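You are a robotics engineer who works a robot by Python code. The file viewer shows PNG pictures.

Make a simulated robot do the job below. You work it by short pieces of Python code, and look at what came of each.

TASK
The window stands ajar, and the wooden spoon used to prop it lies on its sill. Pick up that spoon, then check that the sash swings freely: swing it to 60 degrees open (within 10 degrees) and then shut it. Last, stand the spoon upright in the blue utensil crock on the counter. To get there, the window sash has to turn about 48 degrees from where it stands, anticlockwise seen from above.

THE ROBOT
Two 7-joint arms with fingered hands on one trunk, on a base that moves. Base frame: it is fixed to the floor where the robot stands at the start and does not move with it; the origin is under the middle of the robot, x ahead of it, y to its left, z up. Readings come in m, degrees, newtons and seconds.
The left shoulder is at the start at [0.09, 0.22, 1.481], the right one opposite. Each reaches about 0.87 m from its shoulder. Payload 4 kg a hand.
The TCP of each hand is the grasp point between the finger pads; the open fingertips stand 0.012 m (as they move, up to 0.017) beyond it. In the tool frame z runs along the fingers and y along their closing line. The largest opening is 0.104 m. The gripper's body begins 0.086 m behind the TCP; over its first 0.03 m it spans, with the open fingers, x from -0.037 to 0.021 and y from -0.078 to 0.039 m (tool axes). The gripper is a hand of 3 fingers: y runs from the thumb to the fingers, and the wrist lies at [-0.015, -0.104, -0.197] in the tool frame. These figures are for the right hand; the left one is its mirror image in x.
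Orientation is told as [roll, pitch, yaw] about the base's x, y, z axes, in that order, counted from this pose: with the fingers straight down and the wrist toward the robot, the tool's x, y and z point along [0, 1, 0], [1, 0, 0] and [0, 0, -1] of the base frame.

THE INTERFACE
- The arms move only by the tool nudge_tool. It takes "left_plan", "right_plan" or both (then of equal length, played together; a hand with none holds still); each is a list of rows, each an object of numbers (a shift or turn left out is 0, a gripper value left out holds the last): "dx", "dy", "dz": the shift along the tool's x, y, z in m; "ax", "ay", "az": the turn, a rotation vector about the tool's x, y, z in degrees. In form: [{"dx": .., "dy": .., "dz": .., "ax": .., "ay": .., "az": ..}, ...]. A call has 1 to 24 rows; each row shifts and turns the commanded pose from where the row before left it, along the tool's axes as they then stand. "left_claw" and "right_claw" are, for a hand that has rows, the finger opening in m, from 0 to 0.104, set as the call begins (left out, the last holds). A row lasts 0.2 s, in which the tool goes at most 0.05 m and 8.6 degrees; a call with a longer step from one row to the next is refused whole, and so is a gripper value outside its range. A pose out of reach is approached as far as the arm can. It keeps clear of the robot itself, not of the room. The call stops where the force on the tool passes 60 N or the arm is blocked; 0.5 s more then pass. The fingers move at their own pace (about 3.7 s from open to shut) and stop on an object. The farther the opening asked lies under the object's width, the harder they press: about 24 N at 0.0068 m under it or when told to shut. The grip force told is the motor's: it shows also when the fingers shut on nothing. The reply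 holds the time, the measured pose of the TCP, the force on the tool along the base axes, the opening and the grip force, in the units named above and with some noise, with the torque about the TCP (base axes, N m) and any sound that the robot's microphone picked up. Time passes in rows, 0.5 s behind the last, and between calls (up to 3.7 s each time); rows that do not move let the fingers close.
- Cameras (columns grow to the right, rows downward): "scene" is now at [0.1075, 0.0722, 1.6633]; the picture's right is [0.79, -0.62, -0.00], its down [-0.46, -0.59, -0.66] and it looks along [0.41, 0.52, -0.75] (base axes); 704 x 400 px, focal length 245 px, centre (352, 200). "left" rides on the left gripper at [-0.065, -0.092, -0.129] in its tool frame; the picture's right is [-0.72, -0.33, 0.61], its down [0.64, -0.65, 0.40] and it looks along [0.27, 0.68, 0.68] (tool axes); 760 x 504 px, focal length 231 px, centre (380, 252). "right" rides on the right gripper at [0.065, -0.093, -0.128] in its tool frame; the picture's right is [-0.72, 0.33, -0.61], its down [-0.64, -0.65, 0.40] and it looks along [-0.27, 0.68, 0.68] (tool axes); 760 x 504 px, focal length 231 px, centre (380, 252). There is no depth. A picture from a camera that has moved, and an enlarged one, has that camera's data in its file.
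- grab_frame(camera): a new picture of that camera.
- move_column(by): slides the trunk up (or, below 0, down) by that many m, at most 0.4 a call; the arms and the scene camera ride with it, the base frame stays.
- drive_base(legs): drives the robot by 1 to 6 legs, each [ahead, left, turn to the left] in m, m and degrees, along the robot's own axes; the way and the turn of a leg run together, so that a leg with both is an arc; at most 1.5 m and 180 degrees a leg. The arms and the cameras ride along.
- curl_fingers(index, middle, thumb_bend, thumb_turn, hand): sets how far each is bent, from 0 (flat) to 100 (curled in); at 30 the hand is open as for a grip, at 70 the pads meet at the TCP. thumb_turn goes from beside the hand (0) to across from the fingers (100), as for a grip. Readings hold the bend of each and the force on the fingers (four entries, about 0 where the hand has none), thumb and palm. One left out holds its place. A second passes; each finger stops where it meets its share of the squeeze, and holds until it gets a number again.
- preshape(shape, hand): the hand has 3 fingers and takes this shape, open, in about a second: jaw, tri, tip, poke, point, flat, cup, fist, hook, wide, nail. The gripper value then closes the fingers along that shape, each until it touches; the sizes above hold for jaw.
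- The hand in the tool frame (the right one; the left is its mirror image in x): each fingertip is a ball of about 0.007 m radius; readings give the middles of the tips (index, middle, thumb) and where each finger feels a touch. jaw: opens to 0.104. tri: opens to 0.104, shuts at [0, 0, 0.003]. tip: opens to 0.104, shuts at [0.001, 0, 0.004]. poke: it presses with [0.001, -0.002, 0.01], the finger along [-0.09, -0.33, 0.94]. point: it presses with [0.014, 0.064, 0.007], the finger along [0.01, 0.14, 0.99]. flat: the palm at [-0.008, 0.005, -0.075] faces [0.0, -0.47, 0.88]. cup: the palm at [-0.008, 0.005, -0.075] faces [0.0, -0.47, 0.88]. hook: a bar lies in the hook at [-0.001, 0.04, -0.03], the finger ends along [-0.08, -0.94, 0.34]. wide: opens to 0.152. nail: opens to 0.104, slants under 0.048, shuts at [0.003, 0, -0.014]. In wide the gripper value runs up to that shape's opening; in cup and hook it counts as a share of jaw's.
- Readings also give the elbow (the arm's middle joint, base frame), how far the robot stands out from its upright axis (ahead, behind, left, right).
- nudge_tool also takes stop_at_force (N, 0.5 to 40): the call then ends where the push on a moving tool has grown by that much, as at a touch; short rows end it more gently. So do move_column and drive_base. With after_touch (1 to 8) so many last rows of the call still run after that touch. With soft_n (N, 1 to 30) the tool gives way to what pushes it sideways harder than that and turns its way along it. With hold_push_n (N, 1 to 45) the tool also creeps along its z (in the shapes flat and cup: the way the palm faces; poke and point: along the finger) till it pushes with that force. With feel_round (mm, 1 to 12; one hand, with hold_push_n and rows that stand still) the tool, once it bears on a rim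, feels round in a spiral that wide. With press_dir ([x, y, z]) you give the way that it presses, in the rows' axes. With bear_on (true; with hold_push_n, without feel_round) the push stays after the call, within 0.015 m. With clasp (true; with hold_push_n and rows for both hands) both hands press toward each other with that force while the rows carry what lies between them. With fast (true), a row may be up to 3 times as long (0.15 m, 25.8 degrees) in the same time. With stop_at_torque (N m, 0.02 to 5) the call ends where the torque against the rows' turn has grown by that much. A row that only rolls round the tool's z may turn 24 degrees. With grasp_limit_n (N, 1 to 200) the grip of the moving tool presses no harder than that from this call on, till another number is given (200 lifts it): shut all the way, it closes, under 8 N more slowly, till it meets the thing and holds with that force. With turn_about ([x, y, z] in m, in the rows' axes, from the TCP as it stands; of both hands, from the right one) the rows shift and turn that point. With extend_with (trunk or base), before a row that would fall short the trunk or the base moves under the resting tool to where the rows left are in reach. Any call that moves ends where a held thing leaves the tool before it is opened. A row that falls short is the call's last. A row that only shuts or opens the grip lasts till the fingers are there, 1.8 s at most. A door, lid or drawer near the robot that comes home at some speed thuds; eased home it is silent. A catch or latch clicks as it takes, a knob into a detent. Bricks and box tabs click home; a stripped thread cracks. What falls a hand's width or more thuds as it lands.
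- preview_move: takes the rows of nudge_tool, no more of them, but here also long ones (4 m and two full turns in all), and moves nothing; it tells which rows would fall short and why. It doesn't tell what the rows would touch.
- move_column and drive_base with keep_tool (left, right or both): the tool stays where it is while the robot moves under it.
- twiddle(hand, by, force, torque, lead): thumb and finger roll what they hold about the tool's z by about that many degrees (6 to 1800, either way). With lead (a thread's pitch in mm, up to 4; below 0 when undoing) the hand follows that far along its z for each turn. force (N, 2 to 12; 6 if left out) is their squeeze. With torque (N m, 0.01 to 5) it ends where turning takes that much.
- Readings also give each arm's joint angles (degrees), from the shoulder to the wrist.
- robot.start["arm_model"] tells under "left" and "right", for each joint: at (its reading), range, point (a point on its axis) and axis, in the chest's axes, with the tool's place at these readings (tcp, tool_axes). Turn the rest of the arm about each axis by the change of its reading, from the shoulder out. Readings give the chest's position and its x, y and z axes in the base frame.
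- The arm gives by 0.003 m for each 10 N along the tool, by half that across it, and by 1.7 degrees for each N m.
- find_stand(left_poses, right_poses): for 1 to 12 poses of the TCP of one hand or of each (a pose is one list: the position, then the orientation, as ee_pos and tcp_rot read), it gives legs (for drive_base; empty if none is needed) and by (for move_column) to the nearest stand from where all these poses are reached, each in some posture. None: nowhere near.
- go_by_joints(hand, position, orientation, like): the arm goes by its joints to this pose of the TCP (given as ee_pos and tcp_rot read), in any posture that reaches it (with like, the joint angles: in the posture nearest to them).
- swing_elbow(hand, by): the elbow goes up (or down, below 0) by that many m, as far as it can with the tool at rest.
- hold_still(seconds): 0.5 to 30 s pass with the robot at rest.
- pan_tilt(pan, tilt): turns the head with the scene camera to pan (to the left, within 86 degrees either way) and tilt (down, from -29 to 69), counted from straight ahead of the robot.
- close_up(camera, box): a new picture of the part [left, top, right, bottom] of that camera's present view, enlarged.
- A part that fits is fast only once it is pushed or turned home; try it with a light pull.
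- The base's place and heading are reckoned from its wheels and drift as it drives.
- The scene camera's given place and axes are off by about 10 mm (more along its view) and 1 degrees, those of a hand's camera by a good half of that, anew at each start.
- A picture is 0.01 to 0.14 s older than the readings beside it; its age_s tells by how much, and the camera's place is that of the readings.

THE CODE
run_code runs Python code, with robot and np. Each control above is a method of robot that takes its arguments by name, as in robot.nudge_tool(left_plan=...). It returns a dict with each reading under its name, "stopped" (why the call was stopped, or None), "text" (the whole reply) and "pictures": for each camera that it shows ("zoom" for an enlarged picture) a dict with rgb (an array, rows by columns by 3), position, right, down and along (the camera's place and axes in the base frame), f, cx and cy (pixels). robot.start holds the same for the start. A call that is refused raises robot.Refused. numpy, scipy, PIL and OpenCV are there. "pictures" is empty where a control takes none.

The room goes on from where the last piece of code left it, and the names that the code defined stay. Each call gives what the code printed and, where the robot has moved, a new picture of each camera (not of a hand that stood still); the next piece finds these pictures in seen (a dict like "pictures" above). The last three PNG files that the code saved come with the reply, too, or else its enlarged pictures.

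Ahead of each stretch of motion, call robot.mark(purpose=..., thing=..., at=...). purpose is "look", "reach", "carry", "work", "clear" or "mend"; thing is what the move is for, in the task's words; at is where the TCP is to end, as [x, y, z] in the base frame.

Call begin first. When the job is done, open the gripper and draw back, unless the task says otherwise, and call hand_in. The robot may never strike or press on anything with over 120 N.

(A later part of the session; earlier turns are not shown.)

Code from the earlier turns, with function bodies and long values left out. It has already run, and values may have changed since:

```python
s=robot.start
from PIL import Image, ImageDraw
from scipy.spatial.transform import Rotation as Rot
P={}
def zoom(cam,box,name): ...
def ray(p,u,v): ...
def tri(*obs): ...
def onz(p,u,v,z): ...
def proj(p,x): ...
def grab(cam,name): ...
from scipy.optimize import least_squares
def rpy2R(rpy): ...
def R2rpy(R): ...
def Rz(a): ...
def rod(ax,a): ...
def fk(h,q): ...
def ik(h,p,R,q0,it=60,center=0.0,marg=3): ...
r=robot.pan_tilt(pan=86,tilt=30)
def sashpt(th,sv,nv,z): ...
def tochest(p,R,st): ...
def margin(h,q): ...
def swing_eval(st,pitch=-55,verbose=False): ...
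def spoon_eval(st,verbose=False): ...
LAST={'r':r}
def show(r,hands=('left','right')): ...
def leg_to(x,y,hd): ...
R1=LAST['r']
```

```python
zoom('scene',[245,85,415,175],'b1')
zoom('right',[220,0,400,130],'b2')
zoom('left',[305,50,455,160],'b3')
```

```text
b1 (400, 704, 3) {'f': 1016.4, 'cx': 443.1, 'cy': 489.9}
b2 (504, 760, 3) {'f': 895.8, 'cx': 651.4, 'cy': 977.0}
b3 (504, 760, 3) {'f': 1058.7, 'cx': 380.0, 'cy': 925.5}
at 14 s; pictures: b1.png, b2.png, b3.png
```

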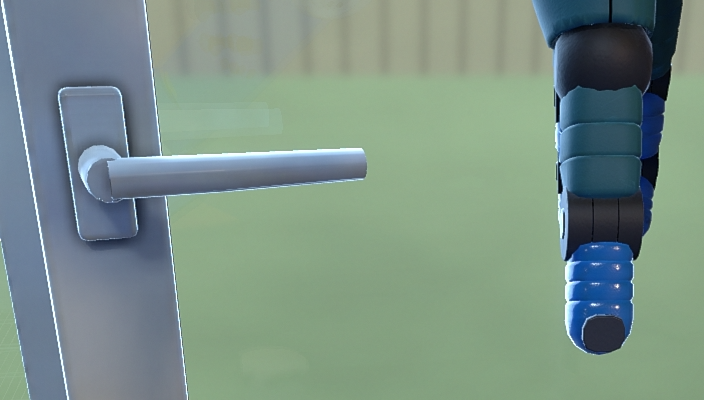

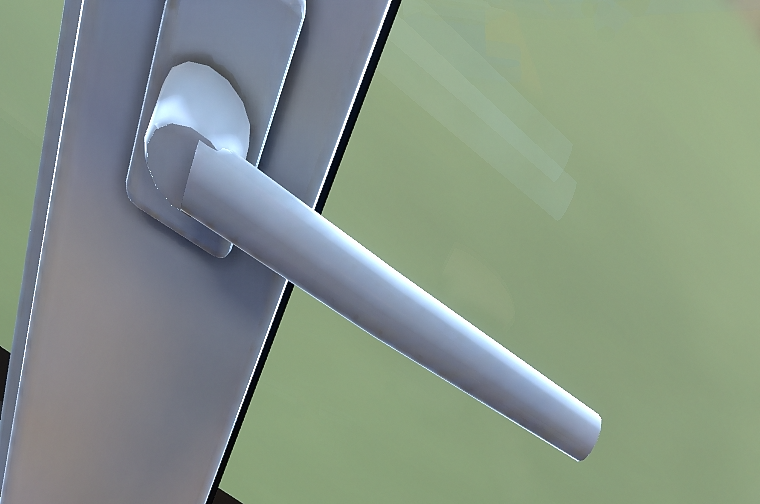

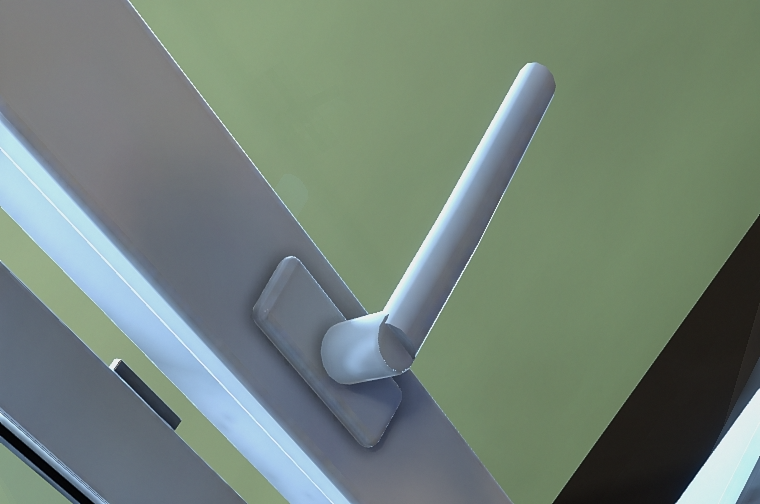

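```python
CAM={'z1':('scene',0),'z2':('left',0),'z3':('right',0),'z4':('scene',0),'z5':('left',0),'z10':('scene',0),'z11':('scene',0),'z12':('left',0),'z13':('left',0),'z14':('right',0),'z7':('left',0),
 'a1':('scene',1),'a2':('right',1),'a3':('left',1),'b1':('scene',1),'b2':('right',1),'b3':('left',1)}
for c in('scene','left','right'): CAM['s0_'+c]=(c,0);CAM['s1_'+c]=(c,1)
OBS={
'send':[('z1',218,132),('z2',279,402),('z3',55,151),('a1',197,301),('a2',225,246),('a3',330,413)],
'neck':[('z1',335,181),('z2',369,247),('z3',399,212),('a1',381,229),('a2',490,276),('a3',375,277)],
'btip':[('z1',389,203),('z3',502,234),('a1',446,207),('a2',569,287),('a3',399,226)],
'sillc':[('z1',493,371),('z2',655,104),('z3',638,403),('a1',670,244),('a2',727,450),('a3',572,91)],
'sillrev':[('z1',496,319),('z2',579,92),('z3',647,347),('a1',617,211),('a2',712,390),('a3',509,111)],
'sillback':[('z1',522,274),('z3',687,279),('a1',575,167),('a2',714,318),('a3',442,117),('z2',506,52)],
'glassH':[('z1',479,188),('z2',417,79),('z3',621,209),('a1',506,103),('a3',380,118)],
'glassF':[('z1',210,56),('z2',172,392),('z5',560,302),('a1',115,193),('a2',179,73)],
'sashF':[('z1',170,77),('z2',186,461),('z5',584,428),('a1',54,287),('a2',31,135),('a3',256,481)],
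'jointF':[('z1',198,91),('z2',214,421),('z5',636,355),('a1',122,269),('a2',146,163),('a3',278,438)],
'jointH':[('z1',457,230),('z2',456,114),('z3',600,256),('a1',519,163),('a2',667,298),('a3',419,150)],
'hlow':[('z1',514,245),('z3',665,269),('a1',573,127),('a3',436,87),('z2',492,60)],
'htop':[('z1',546,217),('z3',687,249),('a1',584,64),('a3',425,24),('z2',482,15)],
'ltip':[('z4',413,311),('z5',417,138),('z10',459,309),('b1',364,163),('b2',590,438),('b3',538,79)],
'lhub':[('b1',105,181),('b2',183,167),('b3',396,348),('z4',207,243),('z10',218,166)],
'sillL':[('s0_left',310,466),('s1_left',329,418)],
}
def tipw(r,h,i): return np.array(r[h+'_ee_pos'])+rpy2R(r[h+'_tcp_rot'])@np.array(r[h+'_fingertips'][i])
KN=[('z12',422,260,tipw(r,'left',0)),('z12',314,371,tipw(r,'left',1)),('z13',450,312,tipw(r,'left',2)),
    ('z14',393,99,tipw(r,'right',0)),('z14',424,129,tipw(r,'right',1)),('z14',272,442,tipw(r,'right',2)),
    ('z11',495,348,tipw(r,'left',0)),('z11',437,345,tipw(r,'left',1)),('z11',130,347,tipw(r,'left',2)),
    ('b1',598,323,tipw(R1,'right',2))]
CI={'scene':0,'left':1,'right':2}
CAL={'c':np.zeros((3,6)),'o':np.zeros(3)}
def corr(p,cam,c=None):
    c=(CAL['c'] if c is None else c)[CI[cam]]
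    M=np.array([p['right'],p['down'],p['along']]).T
    M2=M@Rot.from_rotvec(c[3:]).as_matrix()
    q=dict(p);q['position']=np.array(p['position'])+M@c[:3];q['right'],q['down'],q['along']=M2.T
    return q
def BA(extra=None,verbose=True):
    names=list(OBS);X0=np.array([tri(*OBS[n])[0] for n in names])
    def f(v):
        c=v[:18].reshape(3,6);o=v[18:21];X=v[21:].reshape(-1,3);out=[]
        Q={n:corr(P[n],CAM[n][0],c) for n in CAM};Ro=Rz(np.degrees(o[2]))
        for n,x in zip(names,X):
            for (pn,u,w) in OBS[n]:
                xx=x if CAM[pn][1]==1 else Ro@x+[o[0],o[1],0]
                out+=list((proj(Q[pn],xx)-[u,w])/Q[pn]['f']/0.003)
        for pn,u,w,x in KN: out+=list((proj(Q[pn],x)-[u,w])/Q[pn]['f']/0.005)
        out+=list((c/np.array([[.01,.01,.015,.017,.017,.017],[.006,.006,.009,.01,.01,.01],[.006,.006,.009,.01,.01,.01]])).ravel())+list(o/[.02,.02,.02])
        D=dict(zip(names,X))
        for a,b in[('sillc','sillrev'),('sillc','sillback'),('sillc','sillL'),('glassH','glassF'),('sashF','jointH'),('jointF','jointH')]: out.append((D[a][2]-D[b][2])/0.0015)
        if extra: out+=extra(D)
        return np.array(out)
    sol=least_squares(f,np.r_[CAL['c'].ravel(),CAL['o'],X0.ravel()],loss='soft_l1',x_scale=0.01)
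    v=sol.x;CAL['c']=v[:18].reshape(3,6);CAL['o']=v[18:21];D=dict(zip(names,v[21:].reshape(-1,3)))
    if verbose:
        print('rms',np.sqrt((sol.fun**2).mean()),'max',np.abs(sol.fun).max());print(np.c_[CAL['c'][:,:3]*1000,np.degrees(CAL['c'][:,3:])].round(2),CAL['o'].round(4))
        for n in D:print(n,D[n].round(4))
    return D
D=BA()
def ang(a,b): d=D[b]-D[a];return np.degrees(np.arctan2(-d[0],d[1])).round(2)
print('wall',ang('sillc','sillL'),'sash',ang('jointH','sashF'),ang('glassH','glassF'),'spoon',ang('neck','send'),'lever',ang('ltip','lhub'))
A=ang('jointH','sashF')
for n in D: print(n,(Rz(-A)@(D[n]-D['jointH'])).round(4))
```

```text
rms 0.586531285024868 max 3.145120581681656
[[ 1.48  2.82 -5.35  0.54  1.02 -0.2 ]
 [ 7.15 -2.06 -7.22 -0.15  0.27  0.02]
 [-5.3  -2.29  5.3  -0.86  0.39  0.01]] [ 0.0053 -0.0133 -0.0046]
send [0.4197 0.4661 0.9836]
neck [0.5073 0.2745 0.9842]
btip [0.5394 0.1951 0.9832]
sillc [ 0.4685 -0.0288  0.9743]
sillrev [0.5233 0.0016 0.9748]
sillback [0.6097 0.0115 0.9748]
glassH [0.5951 0.1203 1.0798]
glassF [0.4624 0.5403 1.0802]
sashF [0.4119 0.5911 1.0178]
jointF [0.4308 0.5336 1.018 ]
jointH [0.5641 0.1064 1.0177]
hlow [0.5781 0.046  1.0536]
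htop [0.5781 0.0457 1.1342]
ltip [0.415  0.435  1.4178]
lhub [0.3768 0.55   1.4169]
sillL [0.3483 1.2644 0.9743]
wall 5.31 sash 17.43 17.54 spoon 24.57 lever 18.36
send [-0.03    0.3864 -0.034 ]
neck [-0.0038  0.1774 -0.0335]
btip [ 0.003   0.0919 -0.0345]
sillc [-0.1317 -0.1004 -0.0434]
sillrev [-0.0703 -0.0878 -0.0429]
sillback [ 0.0151 -0.1042 -0.0429]
glassH [0.0338 0.0039 0.0621]
glassF [0.033  0.4444 0.0625]
sashF [-0.00e+00  5.08e-01  1.00e-04]
jointF [8.000e-04 4.475e-01 4.000e-04]
jointH [0. 0. 0.]
hlow [-0.0047 -0.0619  0.0359]
htop [-0.0048 -0.0621  0.1165]
ltip [-0.0438  0.3581  0.4001]
lhub [-0.0458  0.4793  0.3992]
sillL [ 0.141   1.1694 -0.0433]
at 14 s; pictures: none, as the robot has not moved
```

```python
def ctri(*obs): return tri(*[(corr(P[n],CAM[n][0]),u,v) for n,u,v in obs])
def totool(r,h,x): return (rpy2R(r[h+'_tcp_rot']).T@(x-np.array(r[h+'_ee_pos']))).round(4)
for n,o in dict(PIP=(('z11',568,211),('z12',248,92)),DIP=(('z11',535,303),('z12',394,174)),IP=(('z11',197,275),('z13',365,117))).items():
    x,e=ctri(*o);print(n,totool(r,'left',x),e)
zoom('scene',[315,235,415,290],'c1')
zoom('right',[245,220,365,285],'c2')
zoom('scene',[0,20,110,140],'c3')
```

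```text
PIP [-0.0171  0.043  -0.0355] [0.0002, 0.0002]
DIP [-0.0148  0.052  -0.0117] [0.0004, 0.0004]
IP [-0.0103 -0.0535 -0.0184] [0.0005, 0.0005]
c1 (400, 704, 3) {'f': 1727.9, 'cx': 260.5, 'cy': -240.0}
c2 (504, 760, 3) {'f': 1463.4, 'cx': 855.0, 'cy': 248.8}
c3 (400, 704, 3) {'f': 818.1, 'cx': 1173.3, 'cy': 600.0}
at 14 s; pictures: c1.png, c2.png, c3.png
```

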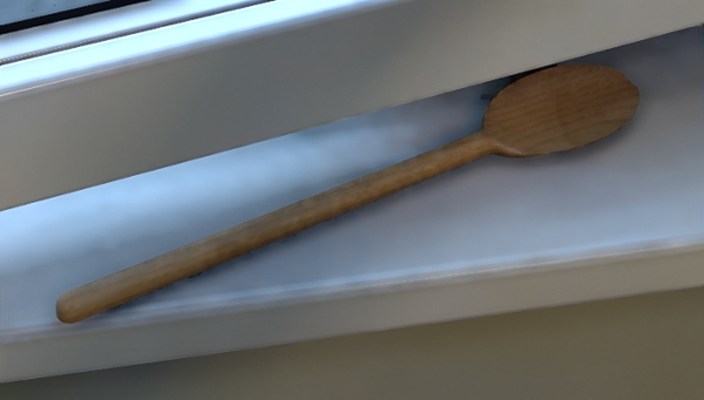

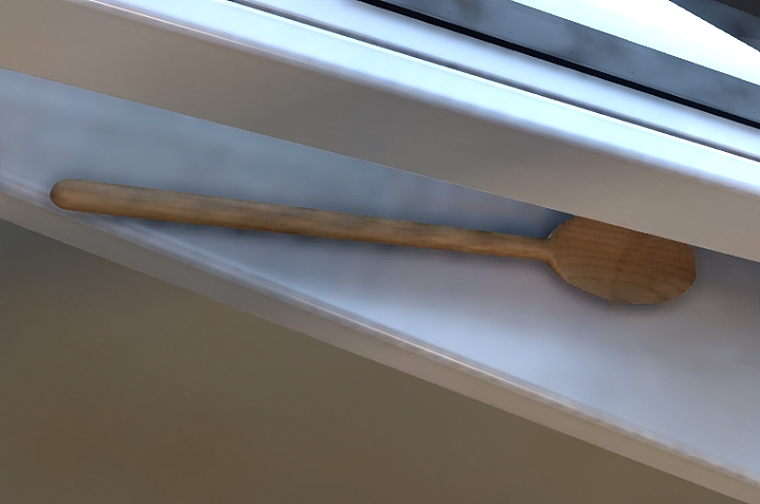

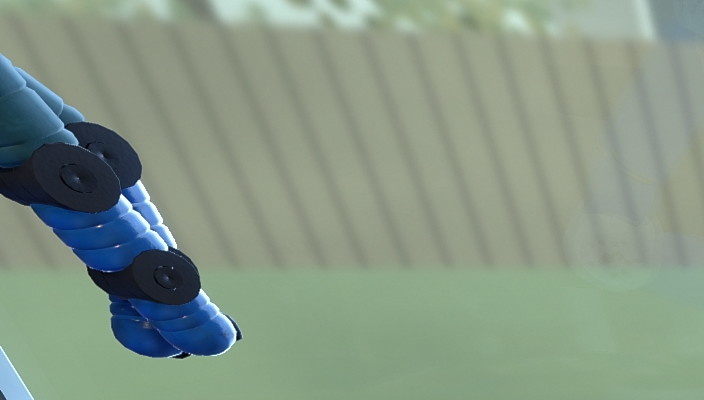

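```python
from scipy.interpolate import PchipInterpolator,CubicSpline
from scipy.spatial.transform import RotationSpline
def cur(h): r=LAST['r'];return np.array(r[h+'_ee_pos'],float),rpy2R(r[h+'_tcp_rot'])
def rows_from(poses,start):
    p0,Ra=start;out=[]
    for p,R in poses:
        d=Ra.T@(np.array(p)-p0);a=Rot.from_matrix(Ra.T@R).as_rotvec(degrees=True)
        out.append(dict(zip(('dx','dy','dz','ax','ay','az'),map(float,np.r_[d,a]))));p0,Ra=np.array(p),R
    return out
def ease(n,k=0.25):
    t=(np.arange(n)+0.5)/n;v=np.minimum(1,np.minimum(t,1-t)/k);return np.cumsum(v)/v.sum()
def path(start,wps,n=None,v=0.042,w=7.0):
    ps=np.array([start[0]]+[np.array(x[0],float) for x in wps]);Rs=Rot.from_matrix([start[1]]+[x[1] for x in wps])
    L=[max(np.linalg.norm(ps[i+1]-ps[i])/v,np.degrees((Rs[i].inv()*Rs[i+1]).magnitude())/w,1e-3) for i in range(len(wps))]
    T=np.r_[0,np.cumsum(L)];cs=PchipInterpolator(T,ps);rs=RotationSpline(T,Rs)
    tt=np.linspace(0,T[-1],400);RR=rs(tt)
    dl=np.maximum(np.linalg.norm(np.diff(cs(tt),axis=0),axis=1)/v,np.degrees((RR[:-1].inv()*RR[1:]).magnitude())/w)+1e-9
    S=np.r_[0,np.cumsum(dl)]
    if n is None:n=max(2,int(np.ceil(S[-1]+2)))
    k=min(0.5,2.0/n)
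    t=np.interp(ease(n,k)*S[-1],S,tt)
    return [(cs(x),rs(x).as_matrix()) for x in t]
def plan(h,wps,**k): st=cur(h);ps=path(st,wps,**k);return rows_from(ps,st),ps
def chest(): r=LAST['r'];return np.array(r['chest position']),np.array(r['chest axes']).T
def sim(h,ps,every=2,center=0.1,q0=None):
    c,Rc=chest();q=LAST['r'][h+'_joint angles'] if q0 is None else q0
    for i,(p,R) in enumerate(ps):
        q,e=ik(h,Rc.T@(p-c),Rc.T@R,q,it=20,center=center)
        if i%every==0 or i==len(ps)-1:
            pts=fk(h,q)[2];print(i,p.round(3),q.round(0),round(e,4),'elb',(Rc@pts[3]+c).round(2),'wr',(Rc@pts[5]+c).round(2))
    return q
np.set_printoptions(suppress=True,linewidth=200)
av=D['send']-D['neck'];av[2]=0;av/=np.linalg.norm(av);mv=np.array([av[1],-av[0],0]);UP=np.array([0,0,1.])
C=D['send']-0.135*av
def byfinger(F,tilt,yaw,w):
    R=rpy2R([0,-tilt,yaw]);return F-R@np.array([0,w/2+0.007,0.004]),R
pre=byfinger(C-0.02*mv+0.032*UP,32,27,0.088)
print(C,pre[0])
rows,ps=plan('left',[([0.24,0.60,1.22],rpy2R([0,-3,-8])),([0.325,0.42,1.04],rpy2R([0,-17,10])),pre])
print(len(rows));sim('left',ps)
print(robot.preview_move(left_plan=rows)['text'])
```

```text
[0.47582004 0.3433376  0.98362026] [0.41720631 0.31442296 0.99198657]
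20
0 [0.116 0.717 1.458] [  71.  119.   -8.  114.  -57.  102. -143.] 0.0 elb [-0.1   0.95  1.43] wr [0.02 0.76 1.65]
2 [0.148 0.696 1.398] [  77.  122.  -25.  124.  -60.   89. -141.] 0.0 elb [-0.12  0.95  1.42] wr [0.05 0.73 1.59]
4 [0.183 0.667 1.333] [  73.  119.  -30.  133.  -70.   79. -133.] 0.0 elb [-0.09  0.95  1.42] wr [0.08 0.7  1.53]
6 [0.216 0.631 1.269] [  64.  107.  -30.  138.  -86.   78. -120.] 0.0 elb [-0.03  0.95  1.4 ] wr [0.11 0.66 1.46]
8 [0.246 0.591 1.207] [  65.   92.  -40.  140. -106.   83. -107.] 0.0 elb [0.05 0.93 1.35] wr [0.13 0.62 1.4 ]
10 [0.27  0.542 1.147] [  71.   79.  -58.  138. -124.   86.  -93.] 0.0 elb [0.11 0.89 1.33] wr [0.15 0.57 1.33]
12 [0.292 0.488 1.092] [  80.   64.  -79.  132. -137.   89.  -77.] 0.0 elb [0.16 0.82 1.32] wr [0.15 0.5  1.27]
14 [0.32  0.429 1.046] [  93.   46.  -99.  118. -140.   90.  -58.] 0.0 elb [0.2  0.71 1.34] wr [0.16 0.42 1.21]
16 [0.363 0.37  1.013] [ 101.   24. -113.   95. -131.   88.  -45.] 0.0 elb [0.19 0.58 1.35] wr [0.19 0.33 1.15]
18 [0.41  0.321 0.994] [  98.    6. -119.   66. -125.   88.  -48.] 0.0 elb [0.16 0.5  1.3 ] wr [0.23 0.25 1.11]
19 [0.417 0.314 0.992] [  97.    3. -119.   61. -124.   87.  -49.] 0.0 elb [0.16 0.49 1.29] wr [0.24 0.24 1.1 ]
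every row is in reach
left fingertips at the last pose, as now bent (base frame): [[0.462, 0.331, 1.022], [0.456, 0.347, 1.021], [0.371, 0.291, 0.96]]
at 14 s; pictures: scene
```

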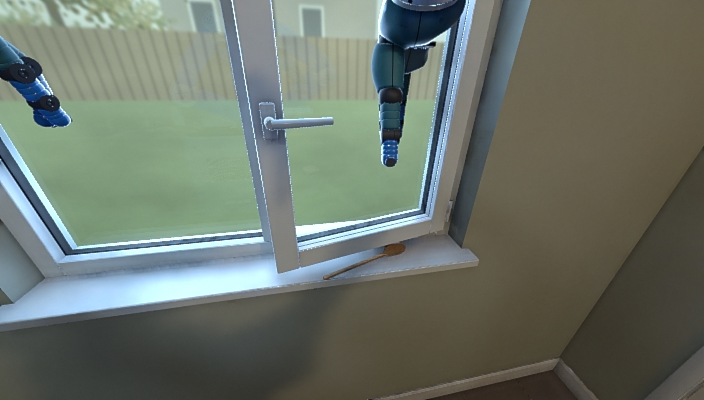

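```python
chk=[ps[6],ps[10],ps[14],pre,byfinger(C+0.022*mv+0.002*UP,32,27,0.088),byfinger(C-0.022*mv+0.002*UP,15,35,0.012)]
pv=robot.preview_move(left_plan=rows_from(chk,cur('left')));print(pv['text'])
if 'every row is in reach' in pv['text']:
    robot.mark(purpose="reach",thing="wooden spoon",at=pre[0].tolist())
    show(robot.nudge_tool(left_plan=rows,left_claw=0.088))
    print(LAST['r']['left_fingertips'])
```

```text
every row is in reach
left fingertips at the last pose, as now bent (base frame): [[0.492, 0.353, 1.0], [0.483, 0.368, 0.999], [0.396, 0.293, 0.97]]
t 19.1 stopped None base [-0.2528, 0.4622, -13.0] chest [-0.251, 0.4633, 1.2743]
left ee_pos=[0.4138, 0.3135, 0.9932] tcp_rot=[-0.1, -32.0, 27.0] ft_force=[-0.3, -0.3, 1.1] moment=[-0.03, -0.01, 0.03] width=0.0884 grasp_force=0.0 finger forces=[0.0, 0.0, 0.0, 0.0, 0.0, 0.0] joint angles=[90.8, 7.1, -107.1, 63.3, -137.4, 94.7, -53.7] elbow=[0.1691, 0.5137, 1.2668]
right ee_pos=[0.1794, 0.372, 1.4349] tcp_rot=[0.1, 0.1, -12.8] ft_force=[-0.3, 0.3, 1.0] moment=[0.05, 0.01, -0.03] width=0.1037 grasp_force=0.1 finger forces=[0.0, 0.0, 0.0, 0.1, 0.0, 0.0] joint angles=[123.3, 49.1, -59.8, 99.6, 95.9, -105.3, 79.3] elbow=[-0.0112, 0.0959, 1.5106]
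  > left joints allow a turn about the tool's z of: [100.0, -30.0]
[[-0.0061, 0.0513, 0.0041], [0.0108, 0.0509, 0.0034], [-0.0003, -0.0525, 0.0033]]
at 19 s; pictures: scene, left
```

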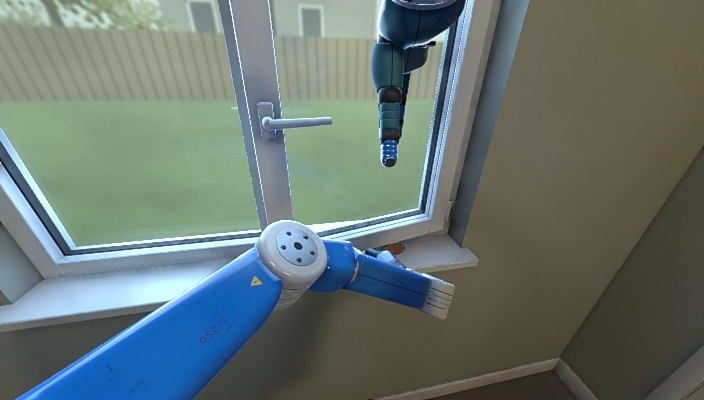

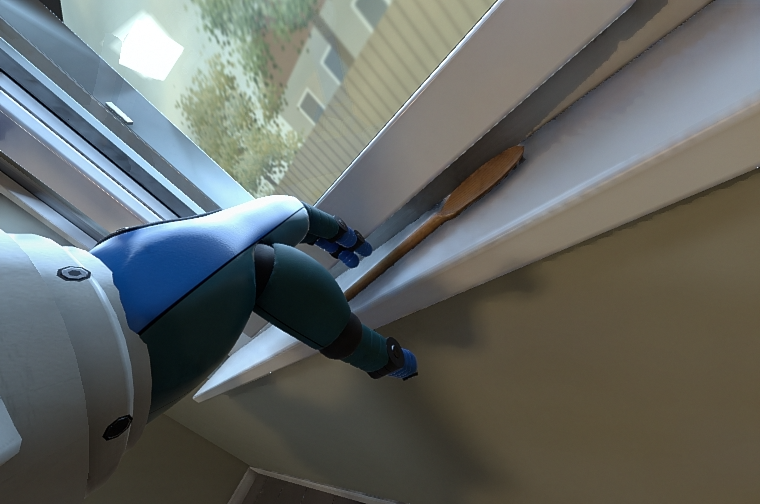

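```python
R2=LAST['r']
def overlay(name,cam,pts=(),lines=()):
    p=corr(P[name],cam);im=Image.fromarray(P[name]['rgb']);d=ImageDraw.Draw(im)
    for x in pts:
        u,v=proj(p,x);d.ellipse([u-2,v-2,u+2,v+2],outline=(255,0,0))
    for a,b in lines:
        for t in np.linspace(0,1,40):
            x=np.array(a)*(1-t)+np.array(b)*t
            if (x-p['position'])@p['along']>0.02:
                u,v=proj(p,x);d.ellipse([u-1,v-1,u+1,v+1],fill=(0,255,0))
    im.save(name+'.png')
zoom('left',[310,130,540,320],'d1');zoom('right',[235,205,375,325],'d2')
tips=[tipw(R2,'left',i) for i in range(3)];print(np.round(tips,4))
for n,c in(('d1','left'),('d2','right')):
    overlay(n,c,tips+[D['send'],D['neck'],D['btip'],C],[(D['sashF'],D['jointH']),(D['sillc'],D['sillL'])])
```

```text
d1 (504, 760, 3) {'f': 612.9, 'cx': 260.6, 'cy': 323.6}
d2 (504, 760, 3) {'f': 970.5, 'cx': 695.0, 'cy': 197.4}
[[0.4573 0.3288 1.0169]
 [0.449  0.3435 1.0173]
 [0.3758 0.2938 0.9626]]
at 19 s; pictures: d1.png, d2.png
```

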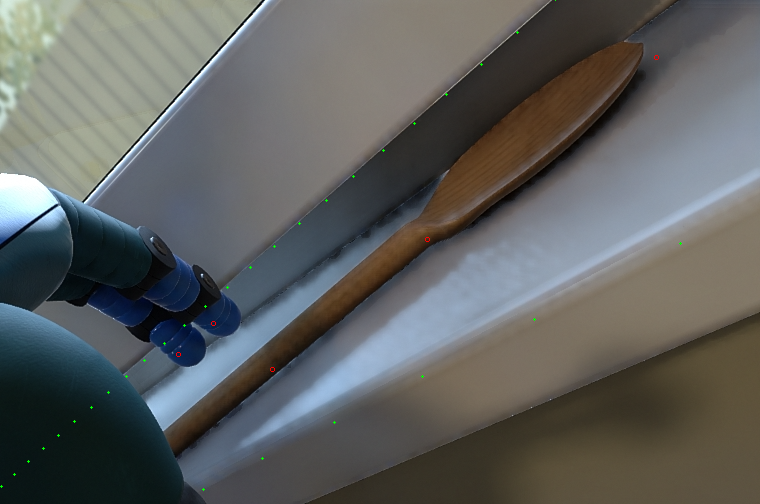

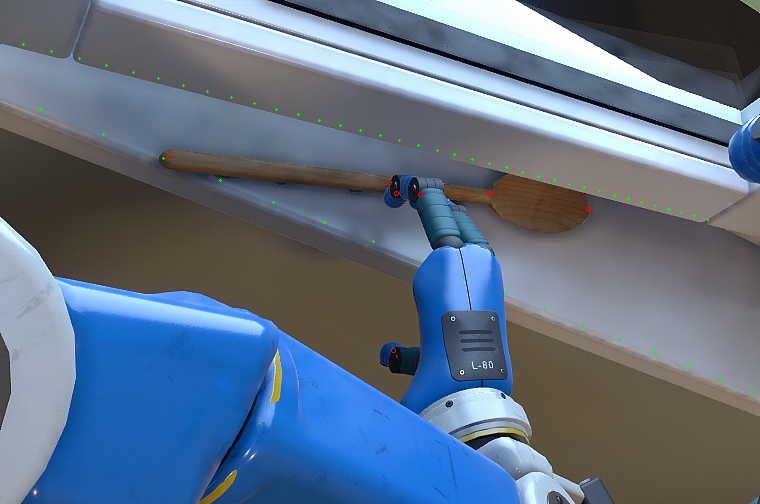

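```python
CAM['d1']=('left',1);CAM['d2']=('right',1)
def plane(n,a,b):
    p=corr(P[n],CAM[n][0]);c,d1=ray(p,*a);_,d2=ray(p,*b);N=np.cross(d1,d2);N/=np.linalg.norm(N);return N,N@c
def line_at(p1,p2,n,x0): return np.linalg.solve(np.array([p1[0],p2[0],n]),[p1[1],p2[1],n@x0])
print('neck',ctri(('d1',425,229),('d2',492,197)),'btip',ctri(('d1',640,47),('d2',587,212)))
print('index',ctri(('d1',219,315),('d2',421,194)),'middle',ctri(('d1',184,346),('d2',396,196)))
p1=plane('d1',(168,442),(415,238));p2=plane('d2',(167,159),(480,195))
for t in(0,0.135,0.21):print('handle',t,line_at(p1,p2,av,D['send']-t*av).round(4))
p1=plane('d1',(125,372),(554,0));p2=plane('d2',(0,43),(700,221))
print('sash edge',line_at(p1,p2,av,C).round(4))
p1=plane('d1',(170,403),(677,0));nw=Rz(5.31)[:,0];tw=Rz(5.31)[:,1]
print('sill back',line_at(p1,(nw,nw@D['sillback']),tw,C).round(4))
p1=plane('d1',(250,452),(759,186));p2=plane('d2',(0,105),(759,397))
print('sill edge',line_at(p1,p2,av,C).round(4))
p1=plane('d1',(305,503),(759,313));p2=plane('d2',(0,127),(759,417))
print('sill low edge',line_at(p1,p2,av,C).round(4))
```

```text
neck (array([0.5037, 0.2722, 0.9878]), [0.0016, 0.0016]) btip (array([0.5318, 0.1973, 0.9901]), [0.0014, 0.0014])
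index (array([0.4591, 0.3278, 1.0168]), [0.0016, 0.0016]) middle (array([0.4495, 0.3418, 1.017 ]), [0.0022, 0.0022])
handle 0 [0.4153 0.4641 0.9906]
handle 0.135 [0.4714 0.3413 0.9895]
handle 0.21 [0.5026 0.2731 0.9888]
sash edge [0.484  0.3471 1.0197]
sill back [0.578  0.3528 0.9724]
sill edge [0.4259 0.3205 0.9843]
sill low edge [0.4238 0.3196 0.9604]
at 19 s; pictures: none, as the robot has not moved
```

```python
zoom('left',[305,200,415,290],'d3');zoom('right',[290,235,345,275],'d4');zoom('left',[400,120,560,240],'d5')
CAM['d3']=('left',1);CAM['d4']=('right',1);CAM['d5']=('left',1)
def ontoolx(n,u,v,r,h,x):
    c,d=ray(corr(P[n],CAM[n][0]),u,v);R=rpy2R(r[h+'_tcp_rot']);c=R.T@(c-np.array(r[h+'_ee_pos']));d=R.T@d
    return (c+d*(x-c[0])/d[0]).round(4)
print(ontoolx('d1',157,243,R2,'left',-0.0171),ontoolx('d1',205,279,R2,'left',-0.0148))
for n in('d1','d3','d5','z12','z13'):
    rr=R2 if n[0]=='d' else r
    R=rpy2R(rr['left_tcp_rot']);print(n,totool(rr,'left',P[n]['position']),(R.T@P[n]['along']).round(4))
```

```text
d3 (504, 760, 3) {'f': 1293.9, 'cx': 492.0, 'cy': 291.2}
d4 (504, 760, 3) {'f': 2911.4, 'cx': 1167.5, 'cy': 214.2}
d5 (504, 760, 3) {'f': 970.5, 'cx': -40.0, 'cy': 554.4}
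[-0.0171  0.0558 -0.0316] [-0.0148  0.0593 -0.0062]
d1 [-0.065  -0.0907 -0.1277] [0.2682 0.6844 0.6781]
d3 [-0.065  -0.0907 -0.1277] [0.2682 0.6844 0.6781]
d5 [-0.065  -0.0907 -0.1277] [0.2682 0.6844 0.6781]
z12 [-0.0622 -0.0917 -0.1278] [0.2686 0.6836 0.6786]
z13 [-0.0622 -0.0917 -0.1278] [0.2686 0.6836 0.6786]
at 19 s; pictures: d3.png, d4.png, d5.png
```

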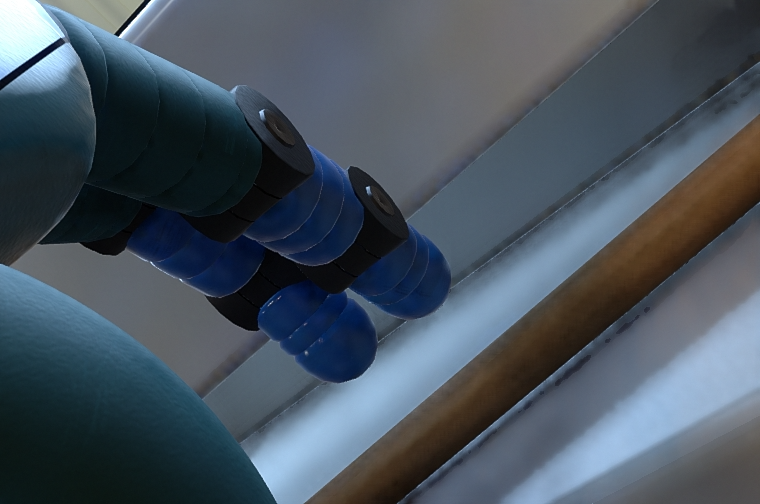

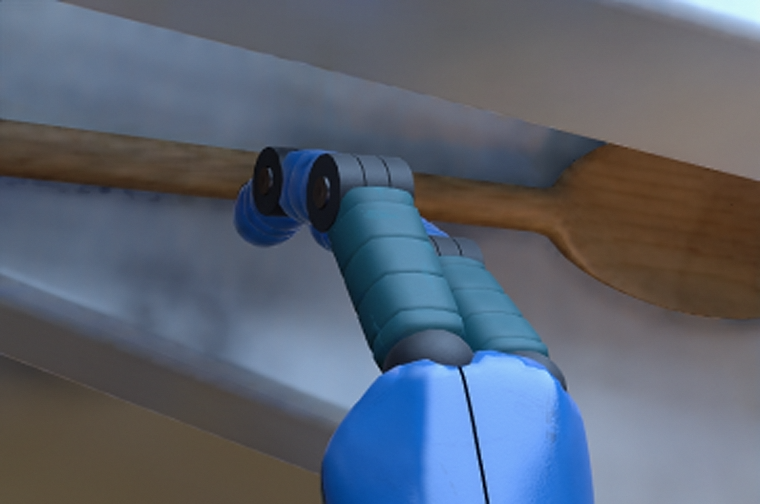

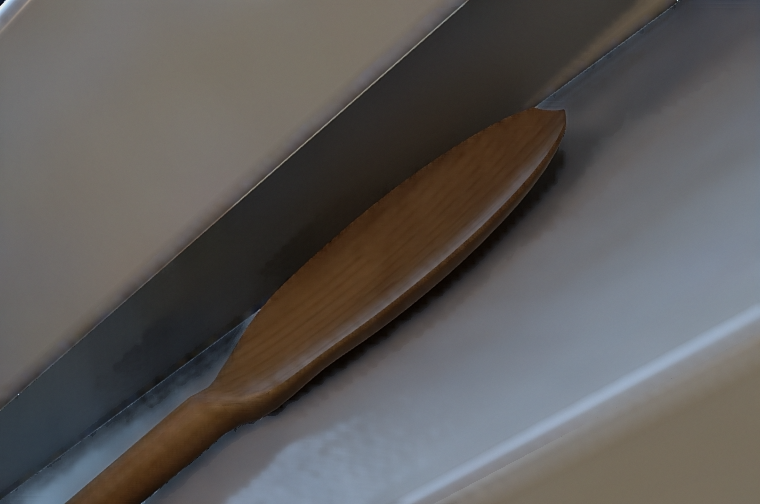

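```python
NOM={'left':np.array([-0.065,-0.092,-0.129]),'right':np.array([0.065,-0.093,-0.128])}
def tcpc(pn,r,h): return np.array(P[pn]['position'])-rpy2R(r[h+'_tcp_rot'])@NOM[h]
def tipc(pn,r,h,i): return tcpc(pn,r,h)+rpy2R(r[h+'_tcp_rot'])@np.array(r[h+'_fingertips'][i])
for pn,rr,h in(('s0_left',s,'left'),('z12',r,'left'),('a3',R1,'left'),('d1',R2,'left'),('s0_right',s,'right'),('a2',R1,'right'),('d2',R2,'right')):print(pn,(tcpc(pn,rr,h)-rr[h+'_ee_pos']).round(4))
KN=[('z12',422,260,tipc('z12',r,'left',0)),('z12',314,371,tipc('z12',r,'left',1)),('z13',450,312,tipc('z12',r,'left',2)),
    ('z14',393,99,tipc('z14',r,'right',0)),('z14',424,129,tipc('z14',r,'right',1)),('z14',272,442,tipc('z14',r,'right',2)),
    ('z11',495,348,tipc('z12',r,'left',0)),('z11',437,345,tipc('z12',r,'left',1)),('z11',130,347,tipc('z12',r,'left',2)),
    ('b1',598,323,tipc('a2',R1,'right',2)),
    ('d3',409,277,tipc('d1',R2,'left',0)),('d3',336,342,tipc('d1',R2,'left',1)),('d4',268,212,tipc('d1',R2,'left',1))]
OBS['neck']+=[('d5',236,402),('d4',553,210)];OBS['btip']+=[('d5',563,114),('d2',587,212)];OBS['send']+=[('d2',167,159)]
OBS['jointF']+=[('d2',72,59)];OBS['jointH']+=[('d2',704,222)]
P['s2_left']=seen['left'];CAM['s2_left']=('left',1);OBS['sillL']+=[('s2_left',194,399)]
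D=BA()
print('index',ctri(('d1',219,315),('d2',421,194)),tipc('d1',R2,'left',0),'middle',ctri(('d3',336,342),('d4',268,212)),tipc('d1',R2,'left',1))
p1=plane('d3',(352,503),(759,160));p2=plane('d4',(0,149),(530,208))
for t in(0,0.135,0.21):print('handle',t,line_at(p1,p2,av,D['send']-t*av).round(4))
p1=plane('d1',(125,372),(554,0));p2=plane('d2',(0,43),(700,221))
print('sash edge',line_at(p1,p2,av,C).round(4))
p1=plane('d3',(243,442),(759,63));print('sill back',line_at(p1,(nw,nw@D['sillback']),tw,C).round(4))
def totc(pn,r,h,x): return (rpy2R(r[h+'_tcp_rot']).T@(x-tcpc(pn,r,h))).round(4)
for n,o in dict(PIP=(('z11',568,211),('z12',248,92)),DIP=(('z11',535,303),('z12',394,174)),IP=(('z11',197,275),('z13',365,117))).items():
    x,e=ctri(*o);print(n,totc('z12',r,'left',x),e)
def onx(n,u,v,x):
    c,d=ray(corr(P[n],CAM[n][0]),u,v);R=rpy2R(R2['left_tcp_rot']);c=R.T@(c-tcpc('d1',R2,'left'));d=R.T@d
    return (c+d*(x-c[0])/d[0]).round(4),d.round(2)
print('idx PIP',onx('d3',279,128,-0.0171),'DIP',onx('d3',380,200,-0.0148))
for nm,uv,z in(('mid DIP',(290,181),-0.010),('mid PIP',(365,194),-0.035),('idx PIP',(440,275),-0.035),('mid tip',(268,212),0.0034)):
    c,d=ray(corr(P['d4'],'right'),*uv);R=rpy2R(R2['left_tcp_rot']);c=R.T@(c-tcpc('d1',R2,'left'));d=R.T@d;print(nm,(c+d*(z-c[2])/d[2]).round(4))
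```

```text
s0_left [ 0.0005  0.0029 -0.0011]
z12 [ 0.0003  0.0028 -0.0012]
a3 [ 0.0006  0.002  -0.0003]
d1 [ 0.0016  0.0008 -0.0004]
s0_right [ 0.0013 -0.0001  0.0019]
a2 [-0.0002 -0.0004  0.0013]
d2 [0.0001 0.0015 0.0007]
rms 0.6683174807870262 max 3.1387933336492546
[[ 0.88  3.02 -3.82  0.6   1.02 -0.29]
 [ 5.61  0.18 -6.84 -0.07  0.27 -0.1 ]
 [-3.99 -0.59  4.28 -0.54  0.32 -0.01]] [ 0.0037 -0.012  -0.0051]
send [0.421  0.4671 0.9828]
neck [0.5099 0.274  0.9842]
btip [0.5386 0.1981 0.9885]
sillc [ 0.4708 -0.0285  0.9749]
sillrev [0.5259 0.0019 0.9752]
sillback [0.6124 0.0119 0.9753]
glassH [0.5979 0.1205 1.0794]
glassF [0.4641 0.5413 1.0796]
sashF [0.4137 0.5923 1.0166]
jointF [0.4325 0.5343 1.0169]
jointH [0.5669 0.1066 1.0167]
hlow [0.5805 0.0464 1.0538]
htop [0.5804 0.0461 1.1345]
ltip [0.4166 0.4357 1.4177]
lhub [0.379  0.5515 1.4164]
sillL [0.3467 1.2629 0.975 ]
index (array([0.4593, 0.3295, 1.0172]), [0.0001, 0.0001]) [0.45883843 0.3295902  1.01647522] middle (array([0.4497, 0.3434, 1.0162]), [0.0007, 0.0007]) [0.45054662 0.34433397 1.01683187]
handle 0 [0.4177 0.4655 0.9869]
handle 0.135 [0.474  0.3429 0.9874]
handle 0.21 [0.5053 0.2747 0.9876]
sash edge [0.4866 0.3483 1.0188]
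sill back [0.5807 0.3531 0.9789]
PIP [-0.0172  0.043  -0.0362] [0.0001, 0.0001]
DIP [-0.015   0.052  -0.0125] [0.0001, 0.0001]
IP [-0.0107 -0.054  -0.0192] [0.0002, 0.0002]
idx PIP (array([-0.0171,  0.0461, -0.0364]), array([0.3 , 0.8 , 0.52])) DIP (array([-0.0148,  0.0511, -0.0114]), array([0.28, 0.75, 0.6 ]))
mid DIP [ 0.0128  0.0577 -0.01  ]
mid PIP [ 0.0075  0.0589 -0.035 ]
idx PIP [-0.0114  0.043  -0.035 ]
mid tip [0.0109 0.0492 0.0034]
at 19 s; pictures: none, as the robot has not moved
```

```python
import heapq
C=np.array([0.474,0.343,0.9868]);SE=np.array([0.4866,0.3483,1.0185]);ns=Rz(17.5)[:,0];ZS=0.979
FING=[[(-0.009,0.043,-0.036,.0095),(-0.007,0.049,-0.012,.0078),(-0.006,0.0513,0.004,.007)],[(0.008,0.057,-0.037,.0095),(0.011,0.058,-0.011,.0078),(0.0108,0.051,0.0034,.007)]]
SP=np.concatenate([np.linspace(f[i],f[i+1],8) for f in FING for i in(0,1)])
def clear(p,R):
    X=p[...,None,:]+SP[:,:3]@R.T;rr=SP[:,3]
    dh=np.hypot((X-C)@mv,X[...,2]-C[2])-0.0057-rr
    a=-(X-SE)@ns;b=SE[2]-X[...,2]
    ds=np.where((a>0)&(b>0),np.hypot(a,b),np.maximum(a,b))-rr
    return dh.min(-1),ds.min(-1)
def bott(d,tilt,yaw,roll=0,ret=False):
    ms=np.arange(-0.02,0.045,0.001);zs=np.arange(0.003,0.033,0.001)
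    Cc=C+(0.135-d)*av;R=rpy2R([roll,-tilt,yaw])
    F=Cc+ms[:,None,None]*mv+zs[None,:,None]*UP
    a,b=clear(F-R@np.array([0,0.051,0.004]),R);G=np.minimum(a,b)
    if ret:return ms,zs,a,b
    hp=[(-G[0,-1],0,len(zs)-1)];seen_=set()
    while hp:
        g,i,j=heapq.heappop(hp)
        if (i,j) in seen_:continue
        seen_.add((i,j))
        if j==0 and ms[i]>0.005:return round(-g*1000,1),round(ms[i],3)
        for di in(-1,0,1):
            for dj in(-1,0,1):
                if 0<=i+di<len(ms) and 0<=j+dj<len(zs):heapq.heappush(hp,(max(g,-G[i+di,j+dj]),i+di,j+dj))
for d in(0.135,0.11,0.08,0.05):
    for yaw in(27,38):
        print(d,yaw,[(t,)+tuple(map(float,bott(d,t,yaw))) for t in(32,42,52,62,72)])
```

```text
0.135 27 [(32, 0.5, 0.015), (42, 1.5, 0.019), (52, 1.0, 0.025), (62, -1.0, 0.037), (72, -6.5, 0.044)]
0.135 38 [(32, 0.4, 0.016), (42, 2.1, 0.019), (52, 1.8, 0.025), (62, -0.4, 0.037), (72, -5.0, 0.044)]
0.11 27 [(32, 1.5, 0.016), (42, 2.3, 0.021), (52, 1.8, 0.027), (62, -0.4, 0.04), (72, -6.5, 0.044)]
0.11 38 [(32, 1.8, 0.017), (42, 3.3, 0.021), (52, 2.4, 0.027), (62, -0.2, 0.039), (72, -5.0, 0.044)]
0.08 27 [(32, 3.0, 0.018), (42, 3.5, 0.023), (52, 2.6, 0.03), (62, -0.1, 0.042), (72, -6.5, 0.044)]
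0.08 38 [(32, 3.3, 0.019), (42, 4.6, 0.023), (52, 3.4, 0.03), (62, 0.6, 0.042), (72, -5.0, 0.044)]
0.05 27 [(32, 4.5, 0.02), (42, 4.8, 0.025), (52, 3.4, 0.032), (62, 0.5, 0.044), (72, -6.5, 0.044)]
0.05 38 [(32, 5.1, 0.021), (42, 5.8, 0.025), (52, 4.3, 0.032), (62, 1.6, 0.044), (72, -5.0, 0.044)]
at 19 s; pictures: none, as the robot has not moved
```

```python
ms,zs,a,b=bott(0.125,40,34,ret=True)
G=np.minimum(a,b)*1000
print('    ',*[f'{m*1000:4.0f}' for m in ms[10:48:2]])
for j in range(len(zs)-8,-1,-2):print(f'{zs[j]*1000:4.0f}',*[f'{g:4.1f}' if g>-0.5 else '   .' for g in G[10:48:2,j]])
```

```text
-10   -8   -6   -4   -2    0    2    4    6    8   10   12   14   16   18   20   22   24   26
  25 14.0 13.4 12.9 11.1  9.3  7.5  5.7  4.1  2.5  1.1 -0.3    .    .    .    .    .    .    .    .
  23 12.1 11.5 11.0 10.7 10.2  8.5  6.9  5.3  3.9  2.5  1.0 -0.3    .    .    .    .    .    .    .
  21 10.2  9.6  9.0  8.7  8.5  8.5  8.2  6.7  5.3  3.8  2.4  0.9    .    .    .    .    .    .    .
  19  8.4  7.7  7.1  6.7  6.5  6.5  6.8  6.8  6.6  5.2  3.6  1.6 -0.4    .    .    .    .    .    .
  17  6.6  5.8  5.1  4.7  4.5  4.5  4.8  4.9  5.2  5.7  3.9  2.0  0.0    .    .    .    .    .    .
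  15  4.9  3.9  3.2  2.7  2.5  2.5  2.8  2.9  3.2  3.8  4.3  2.4  0.4    .    .    .    .    .    .
  13  3.2  2.1  1.3  0.8  0.5  0.5  0.8  0.9  1.3  2.0  2.9  2.7  0.8    .    .    .    .    .    .
  11  1.5  0.4    .    .    .    .    .    .    .  0.2  1.2  2.4  1.6 -0.0    .    .    .    .    .
   9  0.0    .    .    .    .    .    .    .    .    . -0.4  1.0  2.5  1.3 -0.5    .    .    .    .
   7    .    .    .    .    .    .    .    .    .    .    . -0.3  1.3  2.3  0.8    .    .    .    .
   5    .    .    .    .    .    .    .    .    .    .    .    .  0.3  2.2  1.9  0.2    .    .    .
   3    .    .    .    .    .    .    .    .    .    .    .    .    .  0.8  2.1  1.5 -0.2    .    .
at 19 s; pictures: none, as the robot has not moved
```

```python
def curc(h):
    p=robot.grab_frame(camera=h)['pictures'][h];R=rpy2R(LAST['r'][h+'_tcp_rot'])
    return np.array(p['position'])-R@NOM[h],R
Cg=C+0.01*av
st=curc('left')
wps=[byfinger(Cg+m*mv+z*UP,40,34,0.088) for m,z in[(0.002,0.019),(0.009,0.0155),(0.0125,0.012),(0.0145,0.009),(0.017,0.005),(0.019,0.0025)]]
ps=path(st,wps,n=14,v=0.005,w=2.5);rows=rows_from(ps,st)
pv=robot.preview_move(left_plan=rows);print(pv['text'])
if 'every row is in reach' in pv['text']:
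    robot.mark(purpose="reach",thing="wooden spoon",at=ps[-1][0].tolist())
    show(robot.nudge_tool(left_plan=rows,stop_at_force=4),('left',))
    R3=LAST['r']
    zoom('left',[305,150,480,300],'e1');zoom('right',[245,215,365,295],'e2');CAM['e1']=('left',1);CAM['e2']=('right',1)
    print(ps[-1][0],tcpc('e1',R3,'left'))
    for i in range(3):x=tipc('e1',R3,'left',i)-Cg;print(np.round([x@av,x@mv,x[2]],4))
```

```text
every row is in reach
left fingertips at the last pose, as now bent (base frame): [[0.49, 0.354, 0.99], [0.48, 0.368, 0.99], [0.42, 0.315, 0.924]]
t 22.3 stopped None base [-0.2528, 0.4622, -13.0] chest [-0.2509, 0.4631, 1.2745]
left ee_pos=[0.4521, 0.336, 0.9599] tcp_rot=[0.3, -40.1, 33.8] ft_force=[-0.1, -0.5, 0.0] moment=[-0.02, -0.03, -0.02] width=0.0885 grasp_force=0.1 finger forces=[0.1, 0.0, 0.0, 0.1, 0.0, 0.0] joint angles=[80.3, -3.5, -106.4, 37.0, -148.1, 93.3, -59.0] elbow=[0.1341, 0.4826, 1.1983]
  > left joints allow a turn about the tool's z of: [110.0, 0.0]
e1 (504, 760, 3) {'f': 776.4, 'cx': 338.0, 'cy': 342.7}
e2 (504, 760, 3) {'f': 1455.7, 'cx': 852.5, 'cy': 233.1}
[0.45260006 0.33671104 0.95958201] [0.45410922 0.33642369 0.9586462 ]
[-0.007   0.0215  0.0017]
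[0.0096 0.018  0.0021]
[-0.0141 -0.0583 -0.0645]
at 22 s; pictures: scene, left, e1.png, e2.png
```

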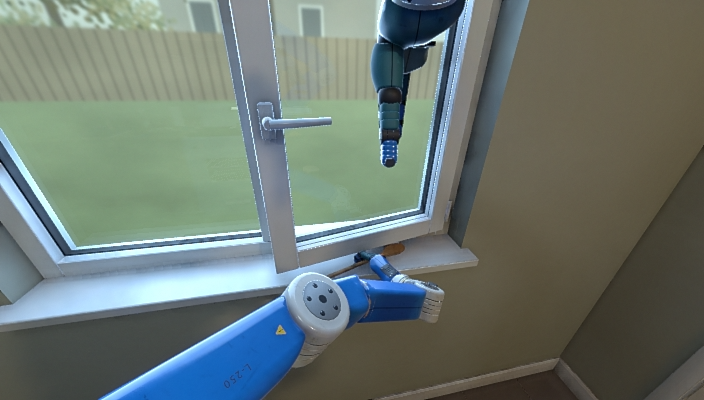

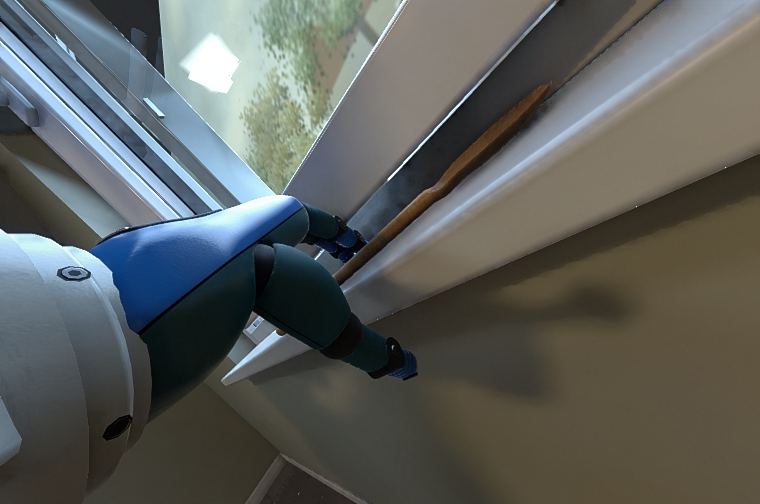

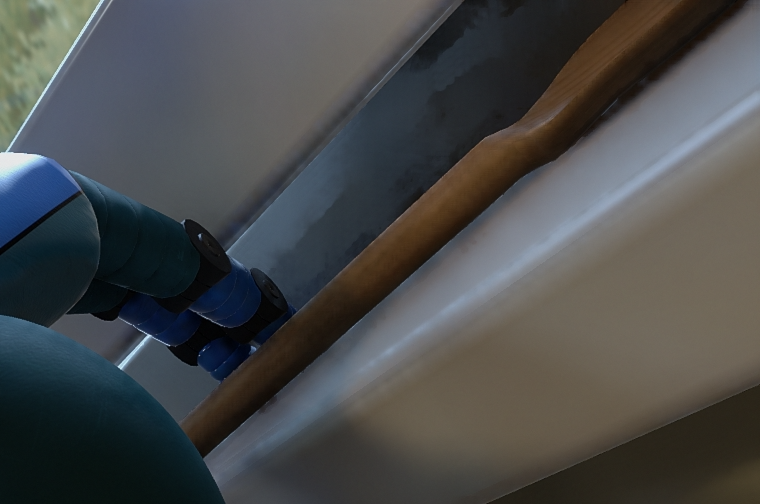

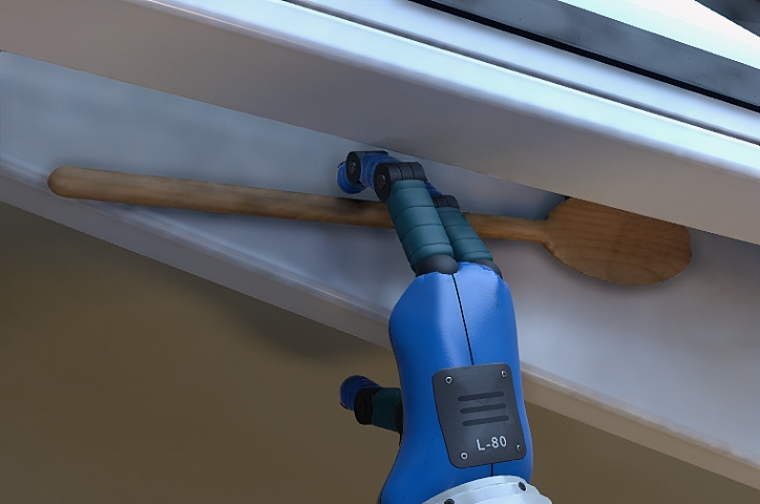

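```python
x=line_at(plane('e1',(487,503),(759,385)),plane('e2',(0,193),(759,474)),av,Cg);print('sill low edge',x.round(4),(x-Cg)@nw)
st=curc('left')
m30=Rz(29)[:,0];F0=st[0]+st[1]@np.array([0,0.051,0.004]);F0[2]=Cg[2]+0.0018
wps=[byfinger(F0-0.009*m30,38,34,0.088),byfinger(F0-0.019*m30,31,34,0.088),byfinger(F0-0.029*m30,24,34,0.088)]
ps=path(st,wps,n=9,v=0.005,w=2.5);rows=rows_from(ps,st)
print([round(float(clear(p,R)[1])*1000,1) for p,R in ps])
pv=robot.preview_move(left_plan=rows);print(pv['text'])
if 'every row is in reach' in pv['text']:
    robot.mark(purpose="work",thing="wooden spoon",at=ps[-1][0].tolist())
    show(robot.nudge_tool(left_plan=rows,stop_at_force=6),('left',))
    R4=LAST['r']
    zoom('left',[305,130,500,300],'f1');zoom('right',[235,215,365,305],'f2');CAM['f1']=('left',1);CAM['f2']=('right',1)
    print(ps[-1][0],tcpc('f1',R4,'left'))
    for i in range(3):x=tipc('f1',R4,'left',i)-Cg;print(np.round([x@av,x@mv,x[2]],4))
```

```text
sill low edge [0.4353 0.3363 0.9491] -0.03585391563284051
[2.9, 5.6, 8.9, 11.3, 13.3, 15.6, 18.3, 20.4, 21.1]
every row is in reach
left fingertips at the last pose, as now bent (base frame): [[0.464, 0.34, 0.99], [0.455, 0.354, 0.99], [0.382, 0.292, 0.949]]
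t 24.5 stopped None base [-0.2528, 0.4622, -13.0] chest [-0.2509, 0.4632, 1.2747]
left ee_pos=[0.421, 0.3186, 0.9723] tcp_rot=[0.1, -24.1, 33.8] ft_force=[-0.1, -0.4, 0.7] moment=[-0.02, 0.03, 0.01] width=0.0885 grasp_force=0.0 finger forces=[0.2, 0.0, 0.0, 0.1, 0.0, 0.1] joint angles=[86.0, 5.4, -99.5, 53.4, -135.9, 93.8, -58.8] elbow=[0.1656, 0.5109, 1.2429]
  > left joints allow a turn about the tool's z of: [100.0, -20.0]
f1 (504, 760, 3) {'f': 685.0, 'cx': 313.3, 'cy': 361.7}
f2 (504, 760, 3) {'f': 1293.9, 'cx': 828.0, 'cy': 207.2}
[0.42331778 0.3185535  0.97151061] [0.42213552 0.31959597 0.97041453]
[-0.008  -0.008   0.0008]
[ 0.0086 -0.0114  0.0013]
[-0.0175 -0.1028 -0.0408]
at 25 s; pictures: scene, left, f1.png, f2.png
```

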